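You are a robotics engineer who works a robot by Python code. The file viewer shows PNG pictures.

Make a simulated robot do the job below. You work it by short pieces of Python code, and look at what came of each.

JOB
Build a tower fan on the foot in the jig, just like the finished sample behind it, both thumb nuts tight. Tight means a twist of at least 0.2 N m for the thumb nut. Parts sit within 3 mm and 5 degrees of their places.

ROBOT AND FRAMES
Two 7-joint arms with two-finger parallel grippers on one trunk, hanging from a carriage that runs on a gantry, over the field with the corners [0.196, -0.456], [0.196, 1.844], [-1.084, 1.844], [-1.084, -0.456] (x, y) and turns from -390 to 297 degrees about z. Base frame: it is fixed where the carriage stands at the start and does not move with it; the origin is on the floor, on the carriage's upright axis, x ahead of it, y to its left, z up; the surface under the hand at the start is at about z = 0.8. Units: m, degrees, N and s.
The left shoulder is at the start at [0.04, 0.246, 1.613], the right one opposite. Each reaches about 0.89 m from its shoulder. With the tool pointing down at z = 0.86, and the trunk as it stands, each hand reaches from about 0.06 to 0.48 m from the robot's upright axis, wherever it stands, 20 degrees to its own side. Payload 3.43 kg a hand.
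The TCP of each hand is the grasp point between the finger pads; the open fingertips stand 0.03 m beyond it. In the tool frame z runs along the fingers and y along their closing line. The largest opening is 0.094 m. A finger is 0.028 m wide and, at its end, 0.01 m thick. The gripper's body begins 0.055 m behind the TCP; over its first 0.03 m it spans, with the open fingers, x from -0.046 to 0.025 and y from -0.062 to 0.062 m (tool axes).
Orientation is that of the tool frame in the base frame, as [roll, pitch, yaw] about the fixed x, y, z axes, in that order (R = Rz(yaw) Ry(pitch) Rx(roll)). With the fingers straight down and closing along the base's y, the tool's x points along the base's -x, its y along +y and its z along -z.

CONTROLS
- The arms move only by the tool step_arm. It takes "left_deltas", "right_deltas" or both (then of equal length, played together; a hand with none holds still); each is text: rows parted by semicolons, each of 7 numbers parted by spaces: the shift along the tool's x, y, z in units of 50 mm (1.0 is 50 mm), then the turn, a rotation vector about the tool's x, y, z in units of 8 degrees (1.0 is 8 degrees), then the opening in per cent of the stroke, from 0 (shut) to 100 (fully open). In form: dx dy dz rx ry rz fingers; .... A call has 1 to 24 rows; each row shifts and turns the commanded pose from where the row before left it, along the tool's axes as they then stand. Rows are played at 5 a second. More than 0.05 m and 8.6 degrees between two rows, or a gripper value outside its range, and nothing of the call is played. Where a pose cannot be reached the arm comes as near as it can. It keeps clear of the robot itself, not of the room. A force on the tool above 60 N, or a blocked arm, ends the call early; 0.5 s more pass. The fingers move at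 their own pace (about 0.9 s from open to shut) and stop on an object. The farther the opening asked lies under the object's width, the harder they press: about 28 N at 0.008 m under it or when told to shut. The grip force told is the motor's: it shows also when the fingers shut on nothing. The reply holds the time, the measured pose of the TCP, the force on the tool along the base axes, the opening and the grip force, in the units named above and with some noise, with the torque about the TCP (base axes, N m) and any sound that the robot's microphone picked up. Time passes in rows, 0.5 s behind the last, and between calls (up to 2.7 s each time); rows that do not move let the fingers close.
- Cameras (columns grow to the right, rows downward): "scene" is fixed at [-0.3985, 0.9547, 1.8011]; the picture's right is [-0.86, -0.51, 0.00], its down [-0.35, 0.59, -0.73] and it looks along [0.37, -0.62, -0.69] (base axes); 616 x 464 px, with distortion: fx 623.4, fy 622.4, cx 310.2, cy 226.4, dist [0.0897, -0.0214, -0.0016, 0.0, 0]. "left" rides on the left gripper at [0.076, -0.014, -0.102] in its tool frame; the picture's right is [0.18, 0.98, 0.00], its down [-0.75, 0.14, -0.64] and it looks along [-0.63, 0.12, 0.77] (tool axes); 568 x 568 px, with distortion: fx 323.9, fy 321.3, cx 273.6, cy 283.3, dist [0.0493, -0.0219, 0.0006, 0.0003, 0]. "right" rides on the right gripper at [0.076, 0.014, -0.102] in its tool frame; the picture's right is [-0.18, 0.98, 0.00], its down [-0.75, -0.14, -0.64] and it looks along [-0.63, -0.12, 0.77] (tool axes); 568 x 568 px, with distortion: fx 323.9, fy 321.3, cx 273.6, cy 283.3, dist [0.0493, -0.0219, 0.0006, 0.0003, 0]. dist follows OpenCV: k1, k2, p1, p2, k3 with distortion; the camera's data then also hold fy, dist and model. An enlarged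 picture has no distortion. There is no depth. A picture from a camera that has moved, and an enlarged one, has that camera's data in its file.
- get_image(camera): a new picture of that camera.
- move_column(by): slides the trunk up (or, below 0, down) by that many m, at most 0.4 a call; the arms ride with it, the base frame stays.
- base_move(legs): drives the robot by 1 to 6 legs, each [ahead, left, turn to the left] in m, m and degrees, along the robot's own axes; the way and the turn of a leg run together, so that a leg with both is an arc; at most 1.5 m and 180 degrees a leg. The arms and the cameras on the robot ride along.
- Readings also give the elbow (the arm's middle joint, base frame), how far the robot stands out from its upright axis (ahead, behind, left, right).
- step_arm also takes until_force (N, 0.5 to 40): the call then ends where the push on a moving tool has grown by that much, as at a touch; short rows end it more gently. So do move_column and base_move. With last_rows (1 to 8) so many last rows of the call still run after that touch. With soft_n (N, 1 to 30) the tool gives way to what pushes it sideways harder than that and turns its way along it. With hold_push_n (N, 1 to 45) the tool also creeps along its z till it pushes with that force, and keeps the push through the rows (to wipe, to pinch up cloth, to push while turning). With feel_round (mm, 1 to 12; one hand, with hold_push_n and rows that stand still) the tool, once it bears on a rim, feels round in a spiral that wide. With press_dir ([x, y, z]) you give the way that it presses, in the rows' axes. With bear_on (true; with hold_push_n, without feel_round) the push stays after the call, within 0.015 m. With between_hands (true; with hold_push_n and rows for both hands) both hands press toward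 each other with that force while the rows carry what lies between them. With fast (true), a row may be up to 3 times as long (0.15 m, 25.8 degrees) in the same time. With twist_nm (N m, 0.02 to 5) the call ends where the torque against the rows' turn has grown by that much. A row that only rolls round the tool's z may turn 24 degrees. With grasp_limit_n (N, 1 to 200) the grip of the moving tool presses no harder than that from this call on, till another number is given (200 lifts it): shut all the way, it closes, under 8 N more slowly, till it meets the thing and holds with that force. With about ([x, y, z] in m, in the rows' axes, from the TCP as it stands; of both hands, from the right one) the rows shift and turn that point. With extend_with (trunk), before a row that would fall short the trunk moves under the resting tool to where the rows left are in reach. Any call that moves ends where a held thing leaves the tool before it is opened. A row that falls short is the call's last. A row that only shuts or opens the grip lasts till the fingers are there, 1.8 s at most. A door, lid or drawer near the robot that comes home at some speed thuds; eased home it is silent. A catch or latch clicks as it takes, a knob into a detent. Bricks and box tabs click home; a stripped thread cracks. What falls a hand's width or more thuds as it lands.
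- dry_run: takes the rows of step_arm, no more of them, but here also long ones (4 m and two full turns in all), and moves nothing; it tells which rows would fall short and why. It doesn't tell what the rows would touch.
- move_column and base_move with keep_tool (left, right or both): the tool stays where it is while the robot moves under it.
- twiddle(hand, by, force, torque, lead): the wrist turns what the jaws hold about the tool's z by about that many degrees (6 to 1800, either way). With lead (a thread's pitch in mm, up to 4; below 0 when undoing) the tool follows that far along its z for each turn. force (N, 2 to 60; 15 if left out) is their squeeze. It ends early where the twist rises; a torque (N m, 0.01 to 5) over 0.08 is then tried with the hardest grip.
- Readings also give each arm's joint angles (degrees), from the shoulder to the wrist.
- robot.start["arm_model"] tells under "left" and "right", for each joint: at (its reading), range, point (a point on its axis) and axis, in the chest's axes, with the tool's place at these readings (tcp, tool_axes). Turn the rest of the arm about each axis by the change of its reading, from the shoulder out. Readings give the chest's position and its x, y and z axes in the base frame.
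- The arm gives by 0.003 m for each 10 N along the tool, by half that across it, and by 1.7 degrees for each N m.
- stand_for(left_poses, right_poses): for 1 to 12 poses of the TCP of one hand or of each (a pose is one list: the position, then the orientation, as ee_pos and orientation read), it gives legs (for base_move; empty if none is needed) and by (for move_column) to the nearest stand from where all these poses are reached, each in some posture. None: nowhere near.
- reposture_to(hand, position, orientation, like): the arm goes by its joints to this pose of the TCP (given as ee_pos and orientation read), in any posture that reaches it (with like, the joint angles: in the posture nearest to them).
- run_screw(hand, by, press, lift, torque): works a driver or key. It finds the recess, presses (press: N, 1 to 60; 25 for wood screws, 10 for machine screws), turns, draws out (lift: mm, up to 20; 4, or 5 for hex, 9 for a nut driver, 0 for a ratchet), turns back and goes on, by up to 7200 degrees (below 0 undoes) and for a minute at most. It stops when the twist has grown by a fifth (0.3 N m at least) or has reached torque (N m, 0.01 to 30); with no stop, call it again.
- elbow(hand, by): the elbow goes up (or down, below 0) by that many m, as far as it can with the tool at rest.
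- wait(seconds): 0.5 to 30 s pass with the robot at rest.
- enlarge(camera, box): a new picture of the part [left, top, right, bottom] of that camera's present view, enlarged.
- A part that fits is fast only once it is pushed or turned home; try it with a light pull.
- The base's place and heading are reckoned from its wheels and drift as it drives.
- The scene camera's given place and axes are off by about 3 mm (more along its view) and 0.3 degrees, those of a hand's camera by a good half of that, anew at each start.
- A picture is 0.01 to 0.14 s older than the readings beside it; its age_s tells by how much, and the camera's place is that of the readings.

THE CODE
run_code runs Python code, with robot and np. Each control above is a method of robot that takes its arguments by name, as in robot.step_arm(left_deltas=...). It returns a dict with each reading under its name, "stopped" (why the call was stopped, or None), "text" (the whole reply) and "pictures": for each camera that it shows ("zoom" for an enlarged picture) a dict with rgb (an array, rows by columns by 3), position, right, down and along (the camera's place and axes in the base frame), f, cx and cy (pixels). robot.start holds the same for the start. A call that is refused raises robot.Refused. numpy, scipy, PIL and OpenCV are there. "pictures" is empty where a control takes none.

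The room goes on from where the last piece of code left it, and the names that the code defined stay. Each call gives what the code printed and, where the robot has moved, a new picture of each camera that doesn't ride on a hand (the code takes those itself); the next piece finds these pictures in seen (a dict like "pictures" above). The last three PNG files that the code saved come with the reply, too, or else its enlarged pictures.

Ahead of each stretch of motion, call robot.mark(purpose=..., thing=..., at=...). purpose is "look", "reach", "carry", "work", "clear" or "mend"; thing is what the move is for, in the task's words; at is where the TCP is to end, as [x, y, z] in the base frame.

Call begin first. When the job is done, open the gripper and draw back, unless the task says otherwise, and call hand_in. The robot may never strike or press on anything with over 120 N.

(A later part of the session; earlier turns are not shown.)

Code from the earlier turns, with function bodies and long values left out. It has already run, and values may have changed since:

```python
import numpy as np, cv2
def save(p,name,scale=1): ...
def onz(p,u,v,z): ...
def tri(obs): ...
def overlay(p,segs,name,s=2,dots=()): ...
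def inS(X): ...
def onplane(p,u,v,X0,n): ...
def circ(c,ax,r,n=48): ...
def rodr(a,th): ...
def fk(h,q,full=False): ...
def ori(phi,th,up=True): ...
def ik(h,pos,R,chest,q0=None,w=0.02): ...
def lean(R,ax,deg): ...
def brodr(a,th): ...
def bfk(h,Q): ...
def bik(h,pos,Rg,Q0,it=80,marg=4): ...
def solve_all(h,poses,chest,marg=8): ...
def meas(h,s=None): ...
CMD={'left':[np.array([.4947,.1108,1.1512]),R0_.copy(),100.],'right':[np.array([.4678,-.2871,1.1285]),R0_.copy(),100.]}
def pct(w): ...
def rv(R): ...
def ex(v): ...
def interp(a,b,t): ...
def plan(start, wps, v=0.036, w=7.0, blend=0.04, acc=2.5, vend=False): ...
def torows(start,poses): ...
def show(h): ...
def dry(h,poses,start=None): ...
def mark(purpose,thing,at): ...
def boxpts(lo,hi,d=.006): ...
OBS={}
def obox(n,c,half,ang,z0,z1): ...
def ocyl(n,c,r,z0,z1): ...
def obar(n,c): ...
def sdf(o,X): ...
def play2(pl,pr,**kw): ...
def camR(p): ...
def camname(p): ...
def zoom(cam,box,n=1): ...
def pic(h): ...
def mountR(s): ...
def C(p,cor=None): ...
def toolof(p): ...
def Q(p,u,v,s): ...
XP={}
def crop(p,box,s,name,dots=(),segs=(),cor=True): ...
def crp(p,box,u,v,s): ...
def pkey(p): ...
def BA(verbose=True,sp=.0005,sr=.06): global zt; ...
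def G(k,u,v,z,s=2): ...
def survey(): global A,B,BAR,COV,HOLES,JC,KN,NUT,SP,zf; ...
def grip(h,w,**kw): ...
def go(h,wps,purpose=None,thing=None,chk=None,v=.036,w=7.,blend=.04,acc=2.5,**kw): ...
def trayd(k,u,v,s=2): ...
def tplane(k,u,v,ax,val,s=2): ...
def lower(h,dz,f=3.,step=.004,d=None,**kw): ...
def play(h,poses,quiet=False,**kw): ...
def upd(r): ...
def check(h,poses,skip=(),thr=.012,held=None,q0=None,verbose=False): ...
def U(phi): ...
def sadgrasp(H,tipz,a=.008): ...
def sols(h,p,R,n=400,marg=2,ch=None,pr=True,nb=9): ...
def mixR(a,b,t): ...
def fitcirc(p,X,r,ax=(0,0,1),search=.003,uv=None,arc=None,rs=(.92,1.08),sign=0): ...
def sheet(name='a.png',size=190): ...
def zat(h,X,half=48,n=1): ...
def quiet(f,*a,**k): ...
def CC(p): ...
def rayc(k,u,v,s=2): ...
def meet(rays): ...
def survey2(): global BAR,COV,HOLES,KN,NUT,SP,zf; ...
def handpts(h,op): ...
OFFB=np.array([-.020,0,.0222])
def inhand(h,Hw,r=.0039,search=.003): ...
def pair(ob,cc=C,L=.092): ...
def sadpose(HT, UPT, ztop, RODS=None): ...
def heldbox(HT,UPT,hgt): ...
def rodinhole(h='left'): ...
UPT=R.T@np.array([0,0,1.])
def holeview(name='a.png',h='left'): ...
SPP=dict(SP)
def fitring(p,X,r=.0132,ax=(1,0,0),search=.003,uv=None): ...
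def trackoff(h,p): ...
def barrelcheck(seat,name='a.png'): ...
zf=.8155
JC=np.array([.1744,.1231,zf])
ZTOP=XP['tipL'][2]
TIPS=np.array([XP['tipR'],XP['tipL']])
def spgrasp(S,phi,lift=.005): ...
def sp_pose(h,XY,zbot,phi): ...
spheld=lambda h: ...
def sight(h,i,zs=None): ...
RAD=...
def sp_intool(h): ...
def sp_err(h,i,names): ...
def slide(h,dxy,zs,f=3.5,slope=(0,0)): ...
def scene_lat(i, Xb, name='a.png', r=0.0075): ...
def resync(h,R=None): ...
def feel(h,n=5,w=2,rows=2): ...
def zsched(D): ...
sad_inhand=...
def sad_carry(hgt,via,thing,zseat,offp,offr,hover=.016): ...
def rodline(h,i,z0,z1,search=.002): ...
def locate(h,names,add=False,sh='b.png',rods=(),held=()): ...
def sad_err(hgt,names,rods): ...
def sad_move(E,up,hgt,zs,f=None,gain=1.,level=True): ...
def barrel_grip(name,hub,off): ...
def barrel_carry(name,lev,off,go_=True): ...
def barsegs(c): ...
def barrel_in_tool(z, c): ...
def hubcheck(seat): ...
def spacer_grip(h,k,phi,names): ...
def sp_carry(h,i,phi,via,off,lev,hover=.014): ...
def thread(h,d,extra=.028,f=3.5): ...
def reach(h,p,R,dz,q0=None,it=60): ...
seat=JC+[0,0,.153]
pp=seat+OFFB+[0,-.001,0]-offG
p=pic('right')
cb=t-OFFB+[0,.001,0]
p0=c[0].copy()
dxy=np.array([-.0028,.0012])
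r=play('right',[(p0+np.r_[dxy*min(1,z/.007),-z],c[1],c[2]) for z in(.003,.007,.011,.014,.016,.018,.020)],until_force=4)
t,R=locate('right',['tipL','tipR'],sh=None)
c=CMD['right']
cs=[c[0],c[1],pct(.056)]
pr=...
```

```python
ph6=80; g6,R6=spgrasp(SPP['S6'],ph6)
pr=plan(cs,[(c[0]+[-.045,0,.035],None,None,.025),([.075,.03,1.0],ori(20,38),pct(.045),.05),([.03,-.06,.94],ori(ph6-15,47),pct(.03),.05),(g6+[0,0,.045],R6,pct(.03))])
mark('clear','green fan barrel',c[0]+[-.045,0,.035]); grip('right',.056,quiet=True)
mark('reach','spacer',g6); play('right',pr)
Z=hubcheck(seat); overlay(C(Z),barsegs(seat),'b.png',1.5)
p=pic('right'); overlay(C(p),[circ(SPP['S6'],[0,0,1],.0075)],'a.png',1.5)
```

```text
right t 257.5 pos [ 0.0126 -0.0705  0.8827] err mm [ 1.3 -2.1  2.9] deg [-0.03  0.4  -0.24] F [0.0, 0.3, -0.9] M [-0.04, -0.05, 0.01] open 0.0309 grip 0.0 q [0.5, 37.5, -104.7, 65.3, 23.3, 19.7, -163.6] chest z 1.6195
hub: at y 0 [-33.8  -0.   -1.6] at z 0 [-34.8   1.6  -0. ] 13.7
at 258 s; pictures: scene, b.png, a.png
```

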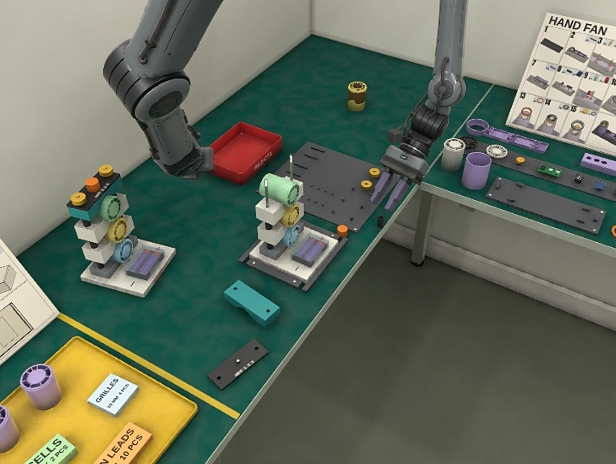

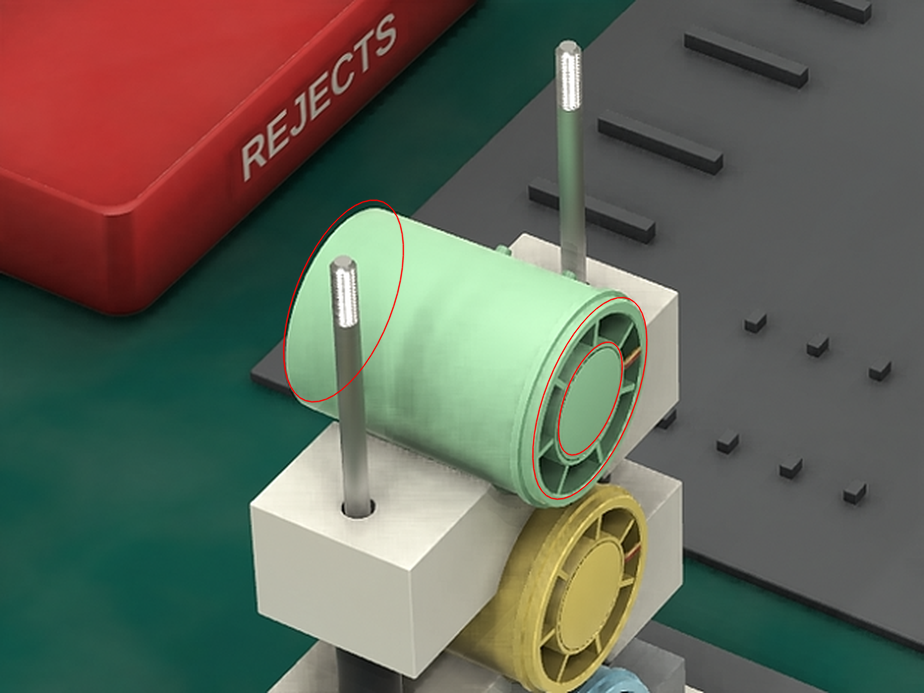

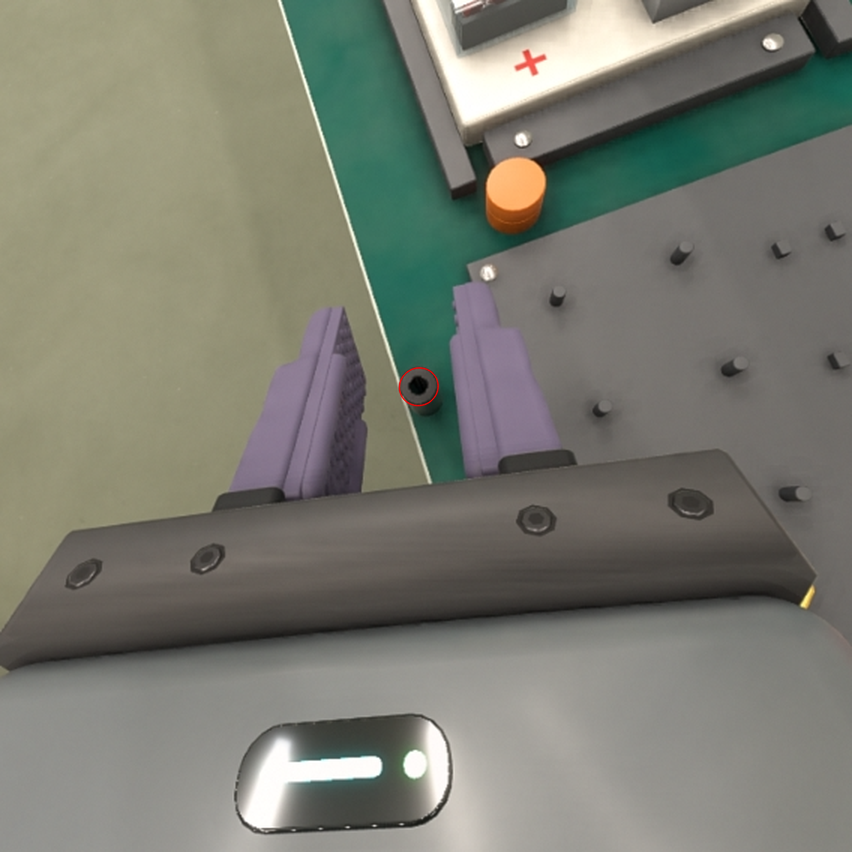

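```python
KN=np.array([.0765,.018,.818]); KOB=[]
o,r_=fitcirc(zat('right',KN,n=2),KN,.012,search=.004); KOB.append(o); print(r_,onz(C(o[0]),o[1],o[2],.818))
o,r_=fitcirc(zat('scene',KN,51,3),KN,.012,search=.004); KOB.append(o); print(r_,onz(C(o[0]),o[1],o[2],.818))
print(tri([(C(a),u,v) for a,u,v in KOB])); sheet('c.png',200)
pc=spacer_grip('right','S6',ph6,['S6']); sheet('b.png',150)
```

```text
0.011935438769005447 [0.0772 0.0176 0.818 ]
0.011848907530102974 [0.0767 0.0178 0.818 ]
(array([0.077 , 0.0176, 0.8179]), [np.float64(0.00023643231038656114), np.float64(0.00023643231038658695)])
located [-0.09 -0.16 -0.04] [-0.01  0.    0.  ] {'S6': 0.0} []
track [ 1.9154 -2.2135  3.3988]
right t 259.7 pos [ 0.0104 -0.0686  0.8332] err mm [ 1.  -2.5  1.8] deg [-0.04  0.33 -0.22] F [0.8, -0.2, -0.7] M [0.02, 0.05, 0.04] open 0.0133 grip 21.8 q [-2.5, 26.0, -103.5, 43.6, 25.4, 28.7, -158.6] chest z 1.6197
in hand [ 2.8997 -0.2026 16.727 ] bore 7.152552877314517 moved [-0.5854  0.7208  0.    ]
at 260 s; pictures: scene, c.png, b.png
```

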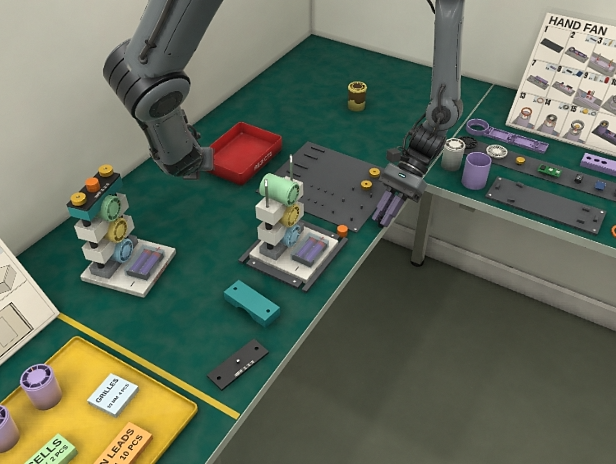

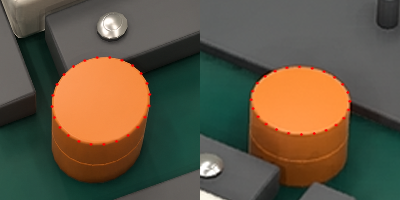

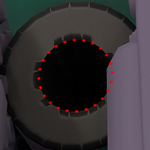

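```python
XP['knob']=np.array([.077,.0177,.818]); RAD['knob']=.0119
sp_carry('left',1,-90,np.array([.09,0,0]),np.array([-.0007,-.001,0]),2)
LML=['tipR','nut1','nut2','knob']
d=sp_err('left',1,LML); scene_lat(1,TIPS[1]-d); save(pic('left'),'c.png')
```

```text
check left 17 rows; ik err 0.0 margin 17 j 7 dq 11 q end [  46.   54. -125.  112.    5.   -1. -155.] ; near: held-rodL 15@16
every row is in reach
left t 263.4 pos [0.1749 0.1864 1.0766] err mm [-0.   1.6  0.1] deg [ 0.15 -0.07  0.13] F [0.4, 0.8, -1.1] M [0.01, 0.03, 0.02] open 0.014 grip 24.8 q [45.3, 55.0, -123.9, 112.3, 4.4, -0.8, -155.8] chest z 1.6195
located [-0.53 -0.76  0.74] [-0.1  -0.01  0.02] {'tipR': 0.3, 'nut1': 0.1, 'nut2': 0.3, 'knob': 0.2} []
spacer bottom to tip [ -0.5   -2.5  -13.57] tilt [0.02 0.03] track [-0.24  1.53 -0.43]
scene: rim [ 0.57  2.59 13.57] side dir [-0.81 -0.59  0.  ] side error (tip - rim) 1.99 predicted 1.87
at 263 s; pictures: scene, b.png, a.png, c.png
```

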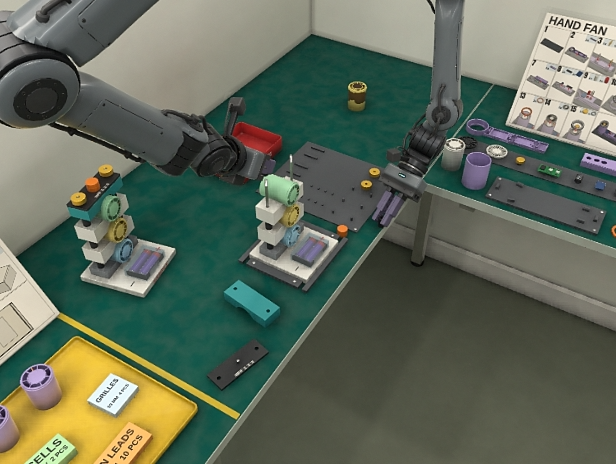

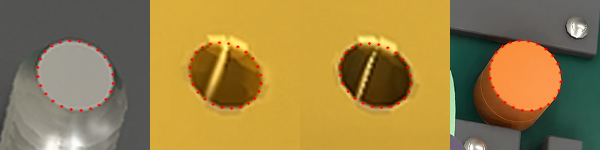

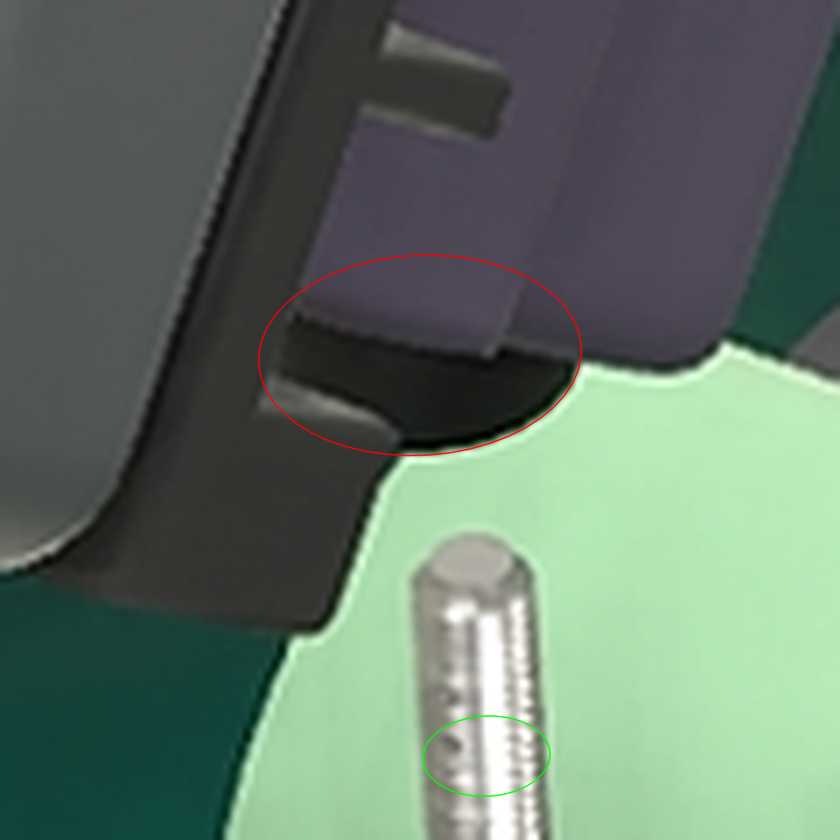

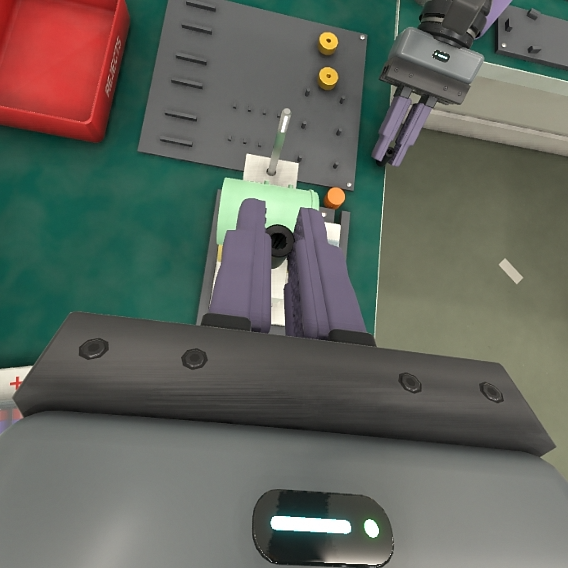

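```python
c=CMD['left']; p0=c[0].copy()
play('left',[(p0+np.r_[d[:2]*.85*min(1,z/.005),-z],c[1],c[2]) for z in(.002,.005,.008,.0095)])
d=sp_err('left',1,LML)
```

```text
left t 264.3 pos [0.1738 0.1838 1.067 ] err mm [-0.7  1.1 -0. ] deg [ 0.15 -0.07  0.13] F [-0.4, -0.2, -0.9] M [-0.03, 0.01, 0.02] open 0.014 grip 24.7 q [44.2, 53.7, -123.7, 110.5, 5.0, -0.4, -155.7] chest z 1.6195
located [ 0.89 -0.11 -0.01] [-0.07 -0.    0.03] {'tipR': 0.3, 'nut1': 0.1, 'nut2': 0.2, 'knob': 0.2} []
spacer bottom to tip [ 0.67 -0.2  -4.5 ] tilt [-0.02  0.01] track [-1.01  1.34 -0.01]
at 264 s; pictures: scene, b.png
```

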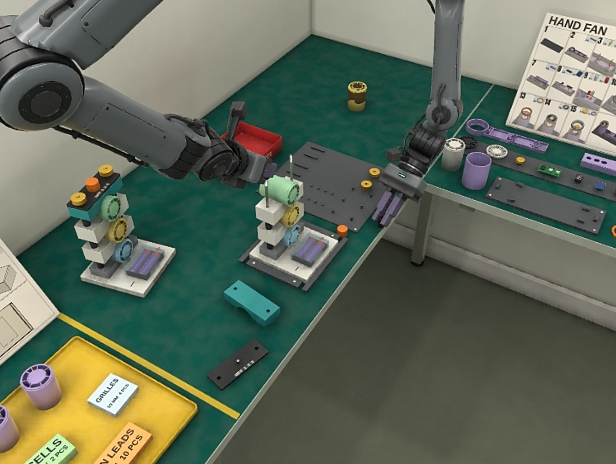

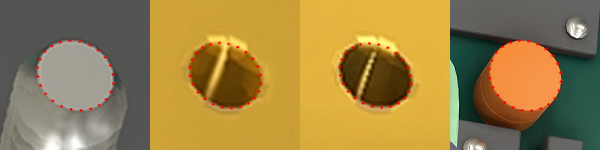

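```python
def thread2(h,d,gain=.7,extra=.028,f=3.5):
    c=CMD[h]; p0=c[0].copy(); g=-d[2]; zs=[g*.35,g*.7,g+.001,g+.004,g+.008,g+.0115,g+.0145,g+.0175,g+.0215,g+extra]
    r=play(h,[(p0+np.r_[d[:2]*gain*min(1,z/(g*.7)),-z],c[1],c[2]) for z in zs],until_force=f); print('went',((CMD[h][0]-p0)*1000).round(1)); return r
r=thread2('left',d); print(r['stopped'])
d=sp_err('left',1,LML)
```

```text
>> stopped in row 9 (left hand): the force on the tool changed by as much as was asked; the commanded pose now lies on the row's line, as far along as the tool got
left t 266.6 pos [0.1757 0.1845 1.0459] err mm [0.7 2.  0. ] deg [ 0.15 -0.01  0.15] F [0.1, 0.6, 0.3] M [-0.01, -0.01, 0.02] open 0.014 grip 24.7 q [42.4, 51.5, -123.2, 106.3, 6.0, 1.3, -155.6] chest z 1.6194
went [  0.5  -0.1 -21.2]
stopped in row 9 (left hand): the force on the tool changed by as much as was asked; the commanded pose now lies on the row's line, as far along as the tool got
located [ 0.12 -0.31  0.09] [-0.16  0.    0.06] {'tipR': 0.3, 'nut1': 0.1, 'nut2': 0.4, 'knob': 0.3} []
spacer bottom to tip [-0.77 -0.35 15.7 ] tilt [ 0. -0.] track [-0.02  1.62  0.97]
at 268 s; pictures: scene, b.png
```

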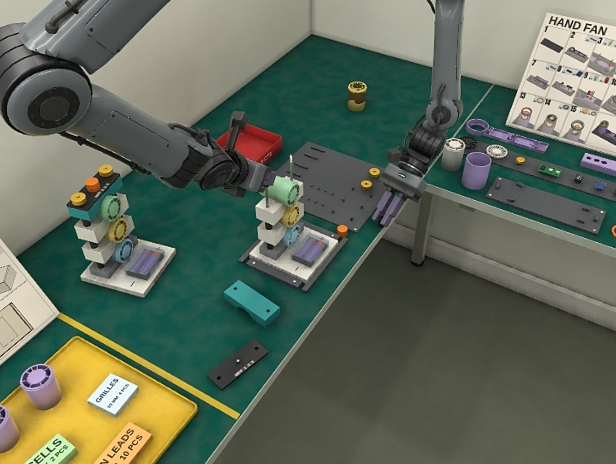

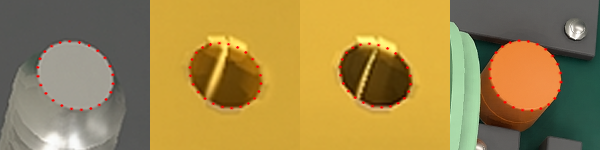

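```python
r=slide('left',d[:2]*.65,[0,.0015,.004,.008,.012],f=3.5); print(r['stopped'])
d=sp_err('left',1,LML)
```

```text
>> stopped in row 4 (left hand): the force on the tool changed by as much as was asked; the commanded pose now lies on the row's line, as far along as the tool got
left t 268.8 pos [0.1757 0.1845 1.0459] err mm [0.7 2.  0. ] deg [ 0.15 -0.07  0.23] F [0.6, 1.1, 0.5] M [-0.03, 0.01, -0.07] open 0.014 grip 24.7 q [42.3, 51.5, -123.1, 106.3, 6.0, 1.3, -155.6] chest z 1.6194
went [0. 0. 0.]
stopped in row 4 (left hand): the force on the tool changed by as much as was asked; the commanded pose now lies on the row's line, as far along as the tool got
located [ 0.11 -0.31  0.09] [-0.16  0.    0.06] {'tipR': 0.3, 'nut1': 0.2, 'nut2': 0.4, 'knob': 0.3} []
spacer bottom to tip [-0.77 -0.34 15.71] tilt [-0. -0.] track [-0.02  1.61  0.96]
at 269 s; pictures: scene, b.png
```

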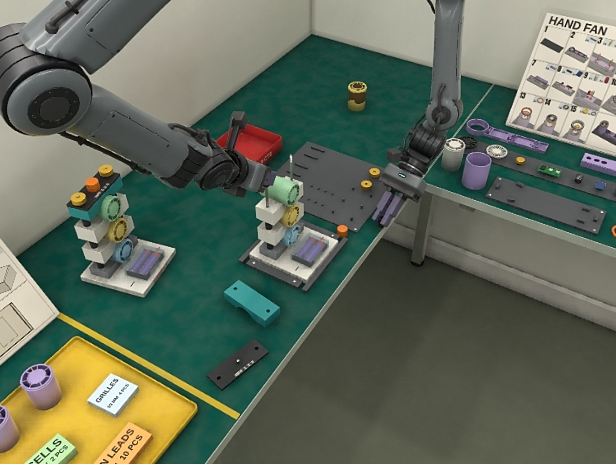

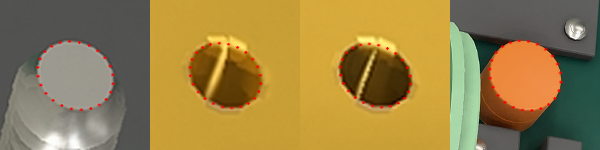

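```python
r=feel('left'); d=sp_err('left',1,LML)
```

```text
>> the left tool went since the first touch: [-0.0002, -0.0006, 0.0001]
left t 293.4 pos [0.1742 0.1836 0.9907] err mm [0. 0. 0.] deg [ 0.15 -0.07 -0.67] F [1.3, 1.0, 3.7] M [-0.07, -0.04, 0.03] open 0.014 grip 24.4 q [36.3, 45.3, -120.5, 93.7, 7.2, 6.7, -156.1] chest z 1.6194
went [ -1.5  -0.9 -55.2]
located [-0.03 -0.55  0.16] [-0.07 -0.   -0.1 ] {'nut1': 1.4, 'knob': 1.1} []
spacer bottom to tip [-0.57  1.04 71.65] tilt [-0.09 -0.12] track [ 0.73 -0.92  0.22]
at 294 s; pictures: scene, b.png
```

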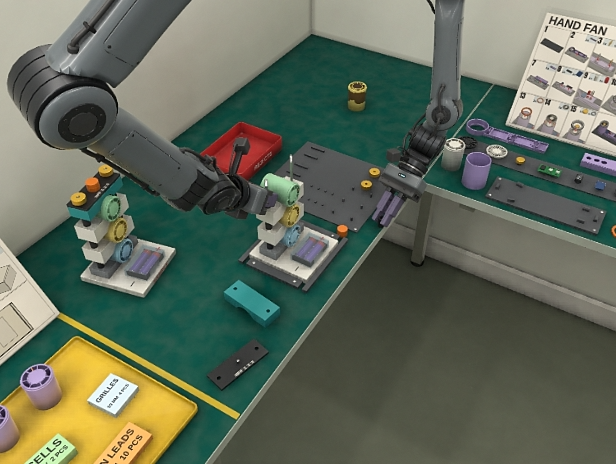

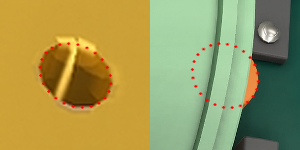

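```python
ocyl('spL2',TIPS[1],.0075,zf+.14,zf+.166)
pm,Rm=meas('left'); CMD['left'][1]=ex(-np.radians([.15,-.07,.2]))@Rm; CMD['left'][0]=pm-np.array([.0003,.0012,.0012])
HTL=np.array([XP['th1'],XP['th2']]); tc=HTL.mean(0); phT=np.degrees(np.arctan2(*(HTL[1]-HTL[0])[1::-1])); gT=np.r_[tc[:2],tc[2]-.010+.030]; RT=ori(phT,0); print(gT,phT)
c=CMD['left']; cs=[c[0],c[1],pct(.025)]
pl=plan(cs,[(c[0]+[0,.045,.025],None,None,.025),([.15,.29,.97],ori(-50,22),pct(.05),.06),(gT+[0,0,.045],RT,pct(.06))])
p2=plan(pl[-1],[(gT,None,None)])
q=check('left',pl+p2,thr=.02); print(dry('left',pl+p2))
for phE in(90,-90):
    tp=np.r_[JC[:2],ZTOP+.024+.02+.016]; tR=ori(phE,0)
    p3=plan(p2[-1],[(gT+[0,0,.07],None,None,.04),(tp+[-.01,.13,.01],ori(phE*.85,0),None,.05),(tp+[0,.002,.025],tR,None,.012),(tp,tR,None),(tp-[0,0,.062],None,None)])
    check('left',p3,q0=q,thr=.015); print(dry('left',pl+p2+p3))
```

```text
[0.1299 0.3038 0.8442] -8.835170887158498
check left 22 rows; ik err 0.0 margin 15 j 7 dq 8 q end [ 15.  36. -97.  75. -13. -37. -85.] ; near: tip-spL2 5@0, tip-T2 7@0, tip-teal 8@20, tip-rodL 9@0, tip-B2 10@0, fing-rodL 11@0, tip-table 14@21, fing-spL2 16@0, fing-teal 19@21
every row is in reach
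check left 22 rows; ik err 0.0 margin 1 j 5 dq 25 q end [  44.   17. -110.  101.  -63.  -50.   80.] ; near: tip-B2 -0@21, tip-teal 8@0
every row is in reach
check left 20 rows; ik err 0.0 margin 1 j 5 dq 10 q end [  44.   17. -110.  101.  -63.  -49. -100.] ; near: tip-B2 -0@19, tip-teal 8@0
every row is in reach
at 294 s; pictures: scene
```

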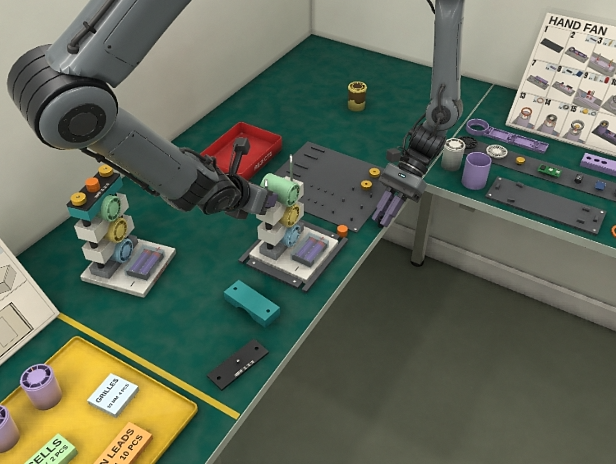

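```python
mark('clear','spacer',c[0]+[0,.045,.025]); grip('left',.025,quiet=True)
mark('reach','teal cap',gT); play('left',pl)
p=pic('left'); overlay(C(p),[circ(X,[0,0,1],.0039) for X in HTL],'c.png',1.2)
hp,hR=sp_pose('right',TIPS[0],ZTOP+.014,90); c=CMD['right']; via=np.array([-.04,-.05,0])
ps=plan(c,[(c[0]+[0,0,.06],None,None,.04),(hp+via,hR,None,.05),(hp+[0,0,.04],hR,None,.012),(hp+[0,0,.02],hR,None)])
check('right',ps,held=spheld('right'),thr=.03); print(dry('right',ps))
```

```text
left t 299.1 pos [0.1272 0.3029 0.8881] err mm [-2.7 -0.9 -1.1] deg [0.31 0.06 1.23] F [-0.3, -0.3, 0.0] M [0.01, 0.0, 0.0] open 0.0588 grip 0.0 q [13.8, 42.6, -93.4, 87.3, -16.0, -43.3, -84.0] chest z 1.6195
check right 14 rows; ik err 0.0 margin 6 j 7 dq 12 q end [  34.   47. -106.  114.   -5.  -13. -155.] ; near: held-table 3@0, tip-table 8@0, tip-mat 21@0, fing-table 24@0, held-mat 25@0
every row is in reach
at 299 s; pictures: scene, c.png
```

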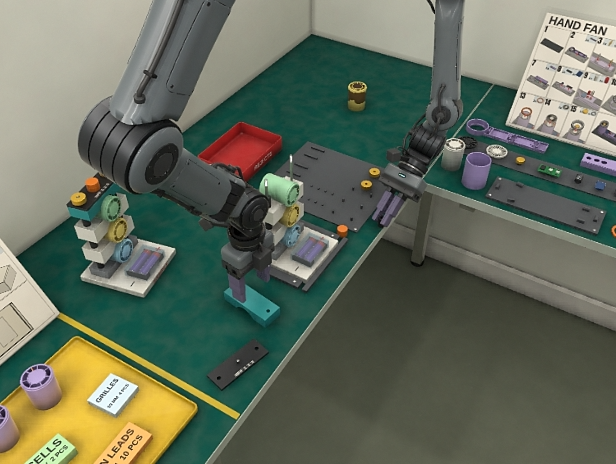

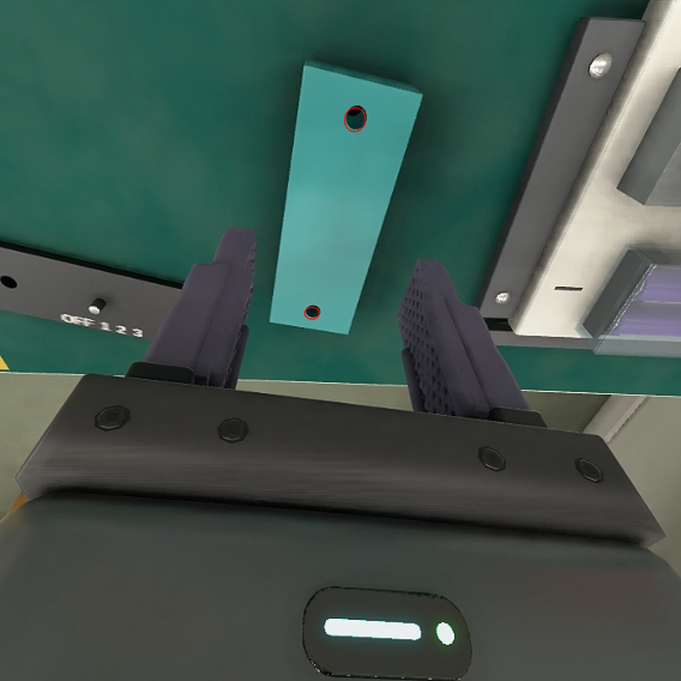

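```python
CMD['left'][1]=ex(np.radians([0,0,.87]))@CMD['left'][1]
sp_carry('right',0,90,np.array([-.04,-.05,0]),np.array([.0012,-.0018,.001]),2)
LMR=['tipL','th1','th2']
d=sp_err('right',0,LMR); scene_lat(0,TIPS[0]-d); save(pic('right'),'c.png')
```

```text
check right 18 rows; ik err 0.0 margin 5 j 7 dq 12 q end [  32.   45. -107.  110.   -4.  -11. -156.] ; near: held-table 3@0, tip-table 8@0, held-rodR 14@17
every row is in reach
right t 302.9 pos [0.1756 0.0616 1.0759] err mm [ 2.5 -2.9  1.7] deg [ 0.2   0.5  -0.23] F [1.2, 0.6, -0.7] M [0.0, -0.01, -0.01] open 0.0133 grip 22.2 q [35.1, 44.5, -109.4, 110.3, -3.0, -10.9, -153.6] chest z 1.6197
located [ 0.1  -0.64 -0.92] [0.02 0.06 0.02] {'tipL': 0.6, 'th1': 0.4, 'th2': 0.8} []
spacer bottom to tip [ -1.1    0.87 -15.23] tilt [ 0.58 -0.2 ] track [ 2.56 -2.78  2.2 ]
scene: rim [ 2.1  -0.63 15.23] side dir [-0.84 -0.55  0.  ] side error (tip - rim) 1.41 predicted 0.45
at 303 s; pictures: scene, b.png, a.png, c.png
```

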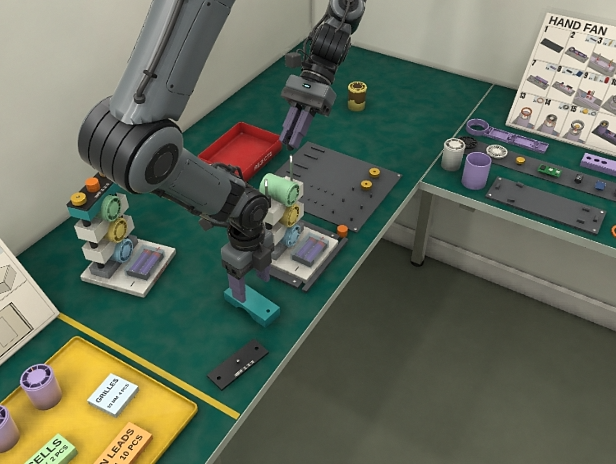

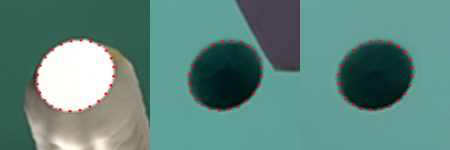

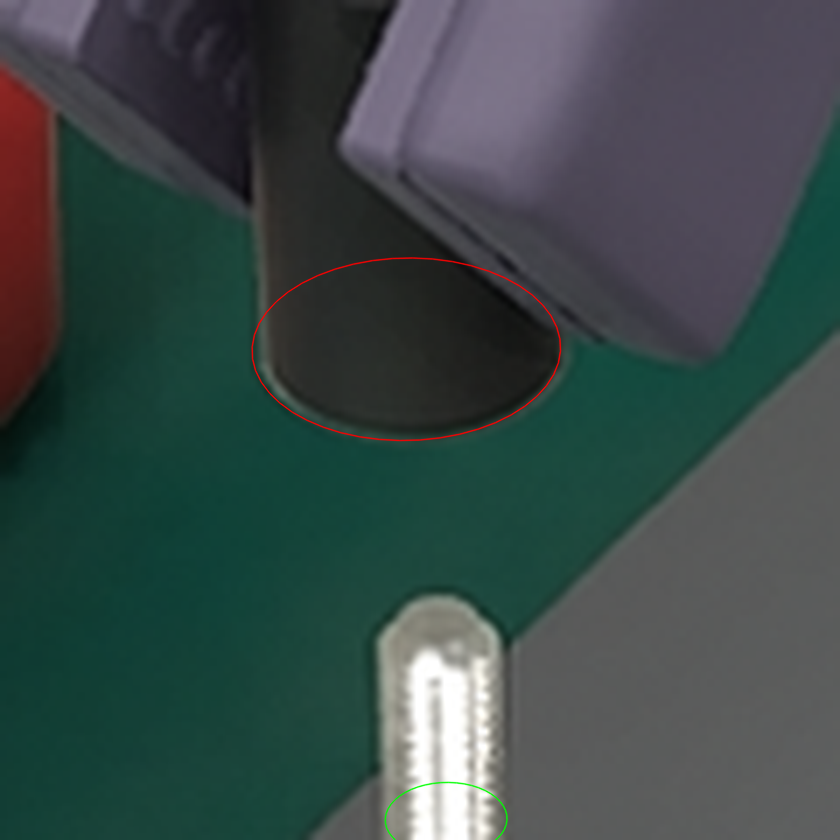

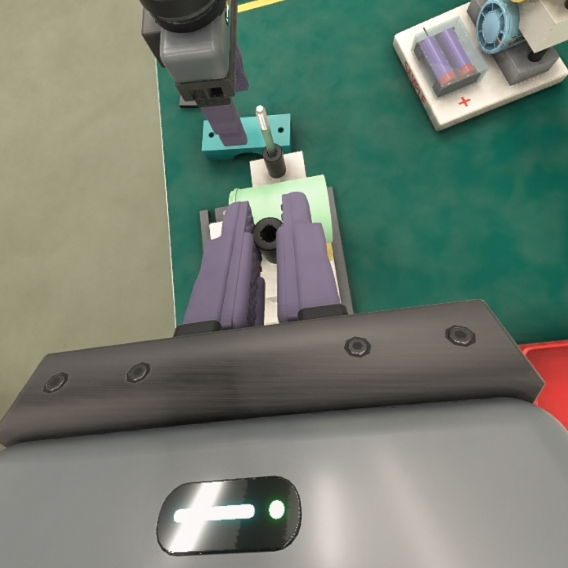

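```python
c=CMD['right']; p0=c[0].copy(); dd=np.array([-.0012,.0006])
play('right',[(p0+np.r_[dd*min(1,z/.005),-z],c[1],c[2]) for z in(.002,.006,.0095,.011)])
d=sp_err('right',0,LMR); scene_lat(0,TIPS[0]-d,r=.0073)
```

```text
right t 304.2 pos [0.174  0.0628 1.0647] err mm [ 2.1 -2.3  1.5] deg [ 0.1   0.57 -0.25] F [0.1, -0.5, 0.2] M [0.02, 0.03, 0.03] open 0.0133 grip 22.0 q [34.2, 43.6, -109.5, 108.1, -2.3, -9.9, -154.2] chest z 1.6197
located [-0.27 -0.48 -0.83] [0.12 0.06 0.  ] {'tipL': 0.8, 'th1': 0.8, 'th2': 0.5} []
spacer bottom to tip [ 0.46  0.07 -3.61] tilt [ 0.6  -0.18] track [ 2.23 -2.58  1.58]
scene: rim [ 0.2  -0.85  3.61] side dir [-0.84 -0.55  0.  ] side error (tip - rim) -0.29 predicted -0.42
at 304 s; pictures: scene, b.png, a.png
```

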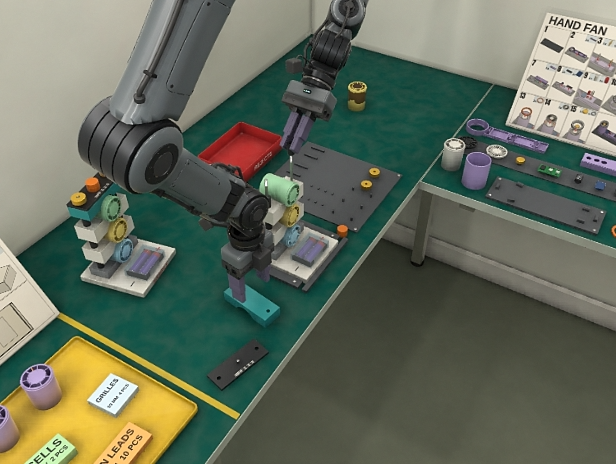

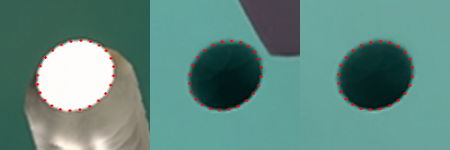

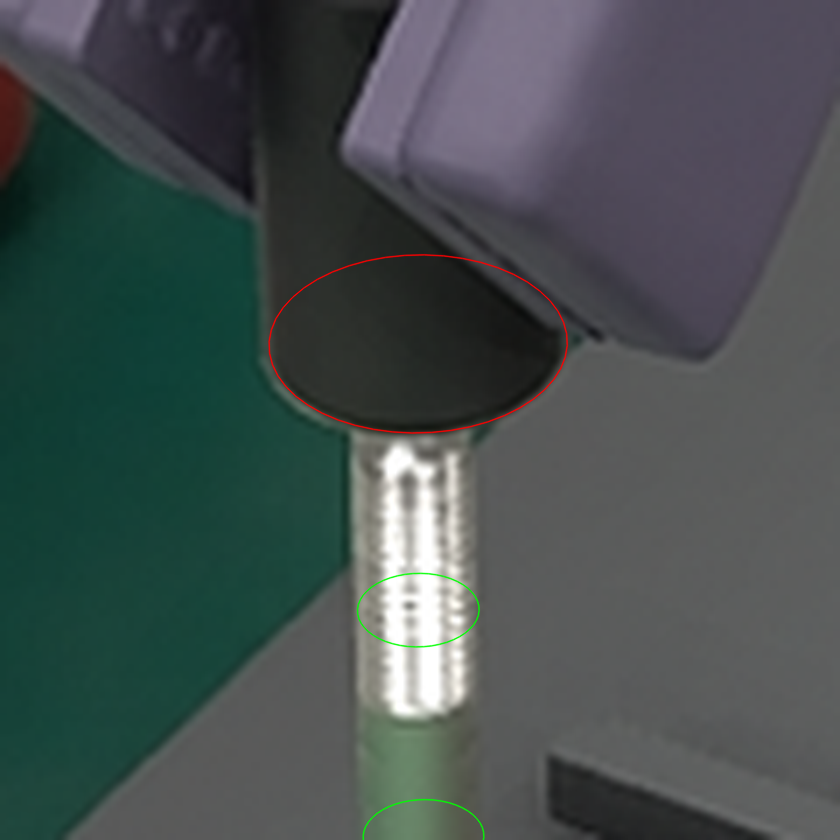

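```python
r=thread2('right',d,gain=.3); print(r['stopped'])
d=sp_err('right',0,LMR)
```

```text
right t 306.6 pos [0.1739 0.063  1.0313] err mm [ 1.9 -2.1 -0.3] deg [ 0.1   0.44 -0.31] F [-0.1, -0.4, -0.2] M [-0.01, 0.02, -0.02] open 0.0133 grip 20.9 q [32.1, 40.5, -109.6, 101.3, -0.8, -6.4, -155.1] chest z 1.6197
went [  0.1   0.  -31.6]
None
located [-0.19 -0.76 -1.26] [0.01 0.06 0.03] {'tipL': 0.5, 'th1': 0.2, 'th2': 0.4} []
spacer bottom to tip [ 0.47 -0.83 29.51] tilt [ 0.61 -0.17] track [ 2.07 -1.69  0.07]
at 307 s; pictures: scene, b.png
```

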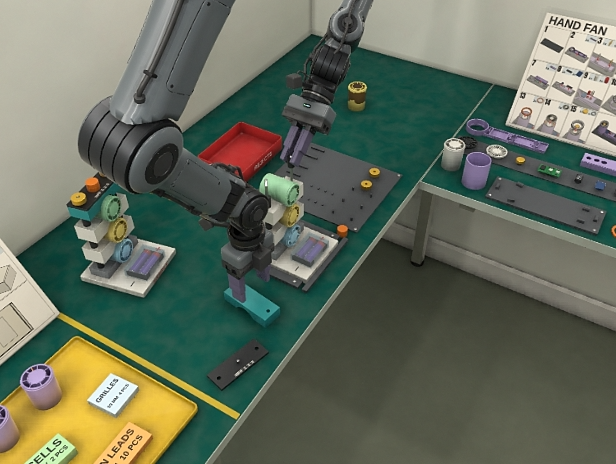

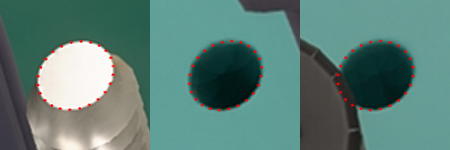

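```python
r=slide('right',d[:2]*.4,zsched(.0711-d[2]),f=6); print(r['stopped'])
d=sp_err('right',0,['tipL','th1'])
ocyl('spR2',TIPS[0],.0075,zf+.14,zf+.166)
print(XP['nut1'],XP['nut2'],[ (k,OBS[k][1].round(3)) for k in OBS if k.startswith('peg')])
c=CMD['right']; cs=[c[0],c[1],pct(.025)]
gN=XP['nut2']+[0,0,-.0115+.03]
for phN in(90,45,0):
    pr=plan(cs,[(c[0]+[0,-.045,.025],None,None,.025),([.13,-.15,.97],ori((90+phN)/2,20),pct(.04),.06),(gN+[0,0,.045],ori(phN,0),pct(.042))])
    p2=plan(pr[-1],[(gN,None,None)]); q=check('right',pr+p2,thr=.012); print(dry('right',pr+p2))
    tp=np.r_[TIPS[0][:2],ZTOP+.033+.014]
    p3=plan(p2[-1],[(gN+[0,0,.07],None,None,.04),(tp+[-.01,-.1,.01],None,None,.05),(tp+[0,0,.025],None,None,.012),(tp,None,None)])
    check('right',p3,q0=q,thr=.015); print(dry('right',pr+p2+p3))
```

```text
right t 309.3 pos [0.1743 0.0636 0.9886] err mm [ 2.1 -1.1  2.6] deg [ 0.2   0.44 -0.31] F [0.4, -0.9, 1.6] M [0.01, -0.04, 0.01] open 0.0133 grip 21.7 q [29.3, 36.3, -109.7, 91.4, 1.0, -1.2, -155.9] chest z 1.6198
went [  0.2  -0.3 -45.6]
None
located [-1.17 -0.19  0.16] [-0.    0.05  0.05] {'th1': 0.3} []
spacer bottom to tip [ 0.5  -0.43 72.35] tilt [ 0.47 -0.29] track [ 1.78 -1.84  2.8 ]
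[ 0.1039 -0.1542  0.819 ] [ 0.1092 -0.2096  0.8188] [('peg0', array([ 0.128, -0.031,  0.807])), ('peg1', array([ 0.079, -0.031,  0.807])), ('peg2', array([ 0.078, -0.08 ,  0.807])), ('peg3', array([ 0.128, -0.08 ,  0.807])), ('peg4', array([ 0.128, -0.13 ,  0.807])), ('peg5', array([ 0.079, -0.131,  0.807]))]
check right 16 rows; ik err 0.0 margin 11 j 7 dq 5 q end [  24.   39. -117.   74.   -6.  -29. -156.] ; near: tip-spR2 3@0, tip-T2 4@0, tip-nut2 6@14, tip-rodR 7@0, tip-table 7@15, tip-mat 7@15, tip-B2 8@0, fing-rodR 9@0
every row is in reach
check right 15 rows; ik err 0.0 margin 1 j 5 dq 14 q end [  47.    9. -106.  103.  -78.  -47.  -84.] ; near: tip-nut2 6@0, tip-table 14@0, tip-mat 14@0
every row is in reach
check right 18 rows; ik err 0.0 margin 15 j 7 dq 7 q end [  16.   41. -104.   73.   -8.  -30. -120.] ; near: tip-spR2 3@0, tip-T2 4@0, tip-nut2 5@16, tip-rodR 7@0, tip-table 7@17, tip-mat 7@17, tip-B2 8@0, fing-rodR 9@0, tip-nut1 11@16
every row is in reach
check right 15 rows; ik err 0.0 margin 1 j 5 dq 18 q end [  47.    9. -106.  103.  -78.  -47.  -39.] ; near: tip-nut2 5@0, tip-nut1 11@0, tip-table 14@0, tip-mat 14@0
every row is in reach
check right 23 rows; ik err 0.0 margin 15 j 7 dq 8 q end [  8.  42. -91.  73.  -9. -31. -85.] ; near: tip-spR2 3@0, tip-T2 4@0, tip-nut2 5@21, tip-rodR 7@0, tip-table 7@22, tip-mat 7@22, tip-B2 8@0, fing-rodR 9@0, tip-nut1 11@21
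every row is in reach
check right 15 rows; ik err 0.1 margin 1 j 5 dq 24 q end [  47.    9. -106.  103.  -78.  -47.    6.] ; near: tip-nut2 5@0, tip-nut1 11@0, tip-table 14@0, tip-mat 14@0
every row is in reach
at 310 s; pictures: scene, b.png
```

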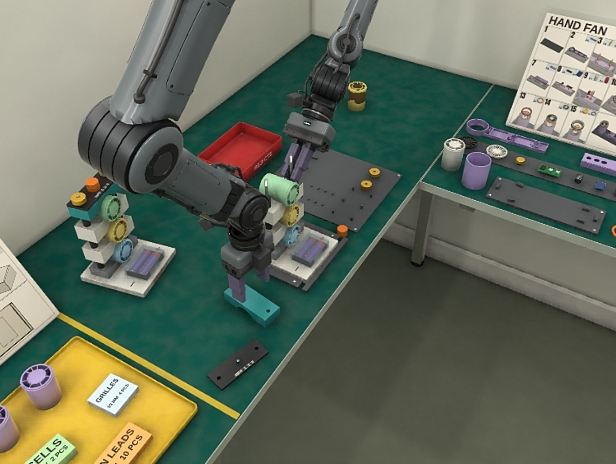

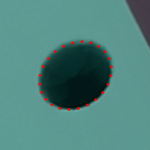

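```python
phN=90; gN=XP['nut2']+[0,0,-.012+.03]
pr=plan(cs,[(c[0]+[0,-.045,.025],None,None,.025),([.13,-.15,.97],ori(90,20),pct(.04),.06),(gN+[0,0,.045],ori(phN,0),pct(.042))])
mark('clear','spacer',c[0]+[0,-.045,.025]); grip('right',.025,quiet=True)
mark('reach','thumb nut',gN); play('right',pr)
Z=zat('scene',JC+[0,0,.16],51,3); overlay(C(Z),[circ(np.r_[TIPS[i][:2],zf+.166],[0,0,1],.0075) for i in(0,1)],'a.png',1.5)
t,R=locate('left',['th1','th2']); offL=t-CMD['left'][0]; offRL=rv(R@CMD['left'][1].T); print(offL*1000,np.degrees(offRL))
save(pic('right'),'c.png')
```

```text
right t 313.3 pos [ 0.109  -0.2103  0.8833] err mm [-0.2 -0.7  1.5] deg [ 0.1  0.2 -0.3] F [0.0, -0.5, -0.1] M [0.0, -0.01, 0.03] open 0.0424 grip 0.1 q [27.7, 45.8, -117.8, 86.8, -8.2, -34.8, -155.8] chest z 1.619
located [-0.5   0.81  0.41] [ 0.02  0.02 -0.01] {'th1': 0.2, 'th2': 0.0} []
[-2.0465 -0.5421 -0.6614] [ 0.1615 -0.0294  0.2649]
at 313 s; pictures: scene, a.png, b.png, c.png
```

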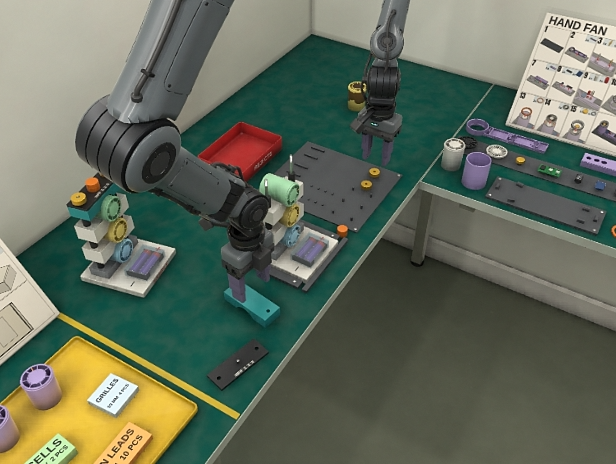

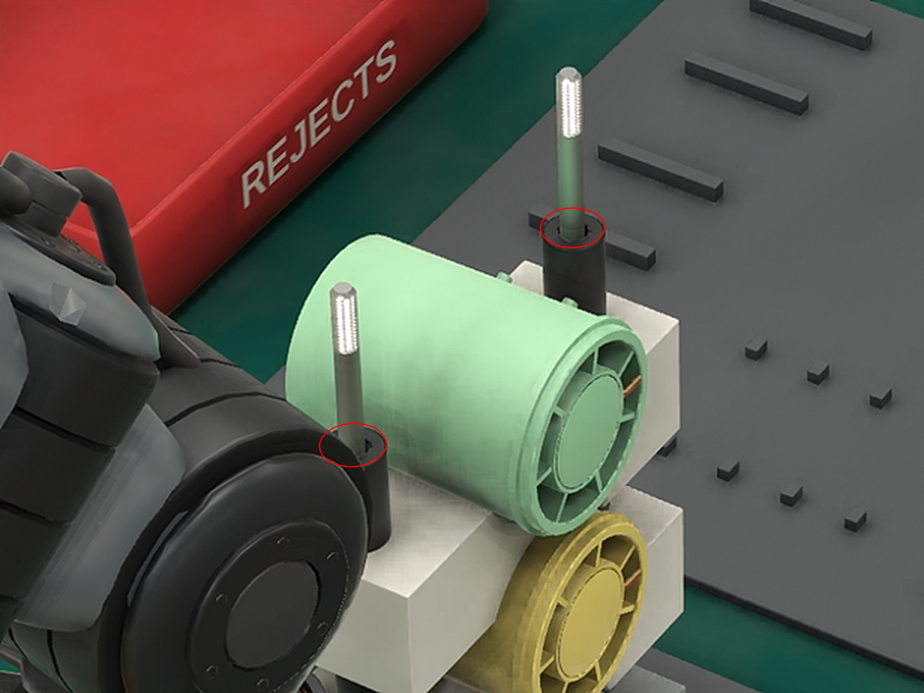

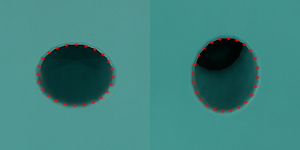

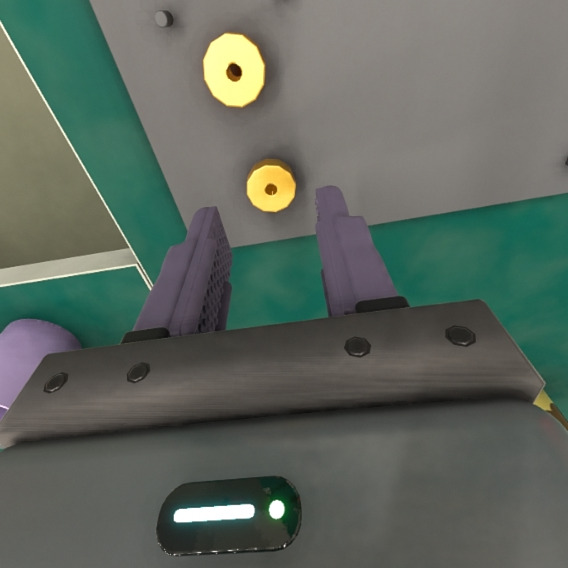

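```python
Rg=ex(-offRL)@RT
go('left',[(gT-offL+[0,0,.02],Rg,None,.01),(gT-offL,Rg,pct(.056))],'reach','teal cap',v=.02,acc=2)
grip('left',.034); OBS.pop('teal',None)
p=sad_inhand('left',HTL); sheet('b.png',150); save(p,'a.png'); print(UPT)
```

```text
left t 314.9 pos [0.1298 0.3037 0.845 ] err mm [-2.1 -0.7  0.1] deg [ 0.46 -0.08  0.1 ] F [0.8, 0.8, -0.5] M [-0.03, -0.02, -0.03] open 0.0558 grip 0.2 q [14.3, 36.4, -96.1, 75.3, -13.4, -37.3, -86.0] chest z 1.619
left t 315.7 pos [0.1298 0.3037 0.8449] err mm [-2.1 -0.7  0. ] deg [ 0.46 -0.08  0.1 ] F [-1.1, 0.9, 0.1] M [0.01, 0.02, 0.01] open 0.0435 grip 27.2 q [14.2, 36.4, -96.1, 75.2, -13.3, -37.3, -86.0] chest z 1.619
holes [np.float64(7.85), np.float64(7.77)] [[0.91, -1.02, -0.3], [1.0, -0.85, -0.26]] in tool [[-45.87, 0.24, 20.38], [46.13, -0.14, 20.55]]
[ 0.0018 -0.0042 -1.    ]
at 316 s; pictures: scene, b.png, a.png
```

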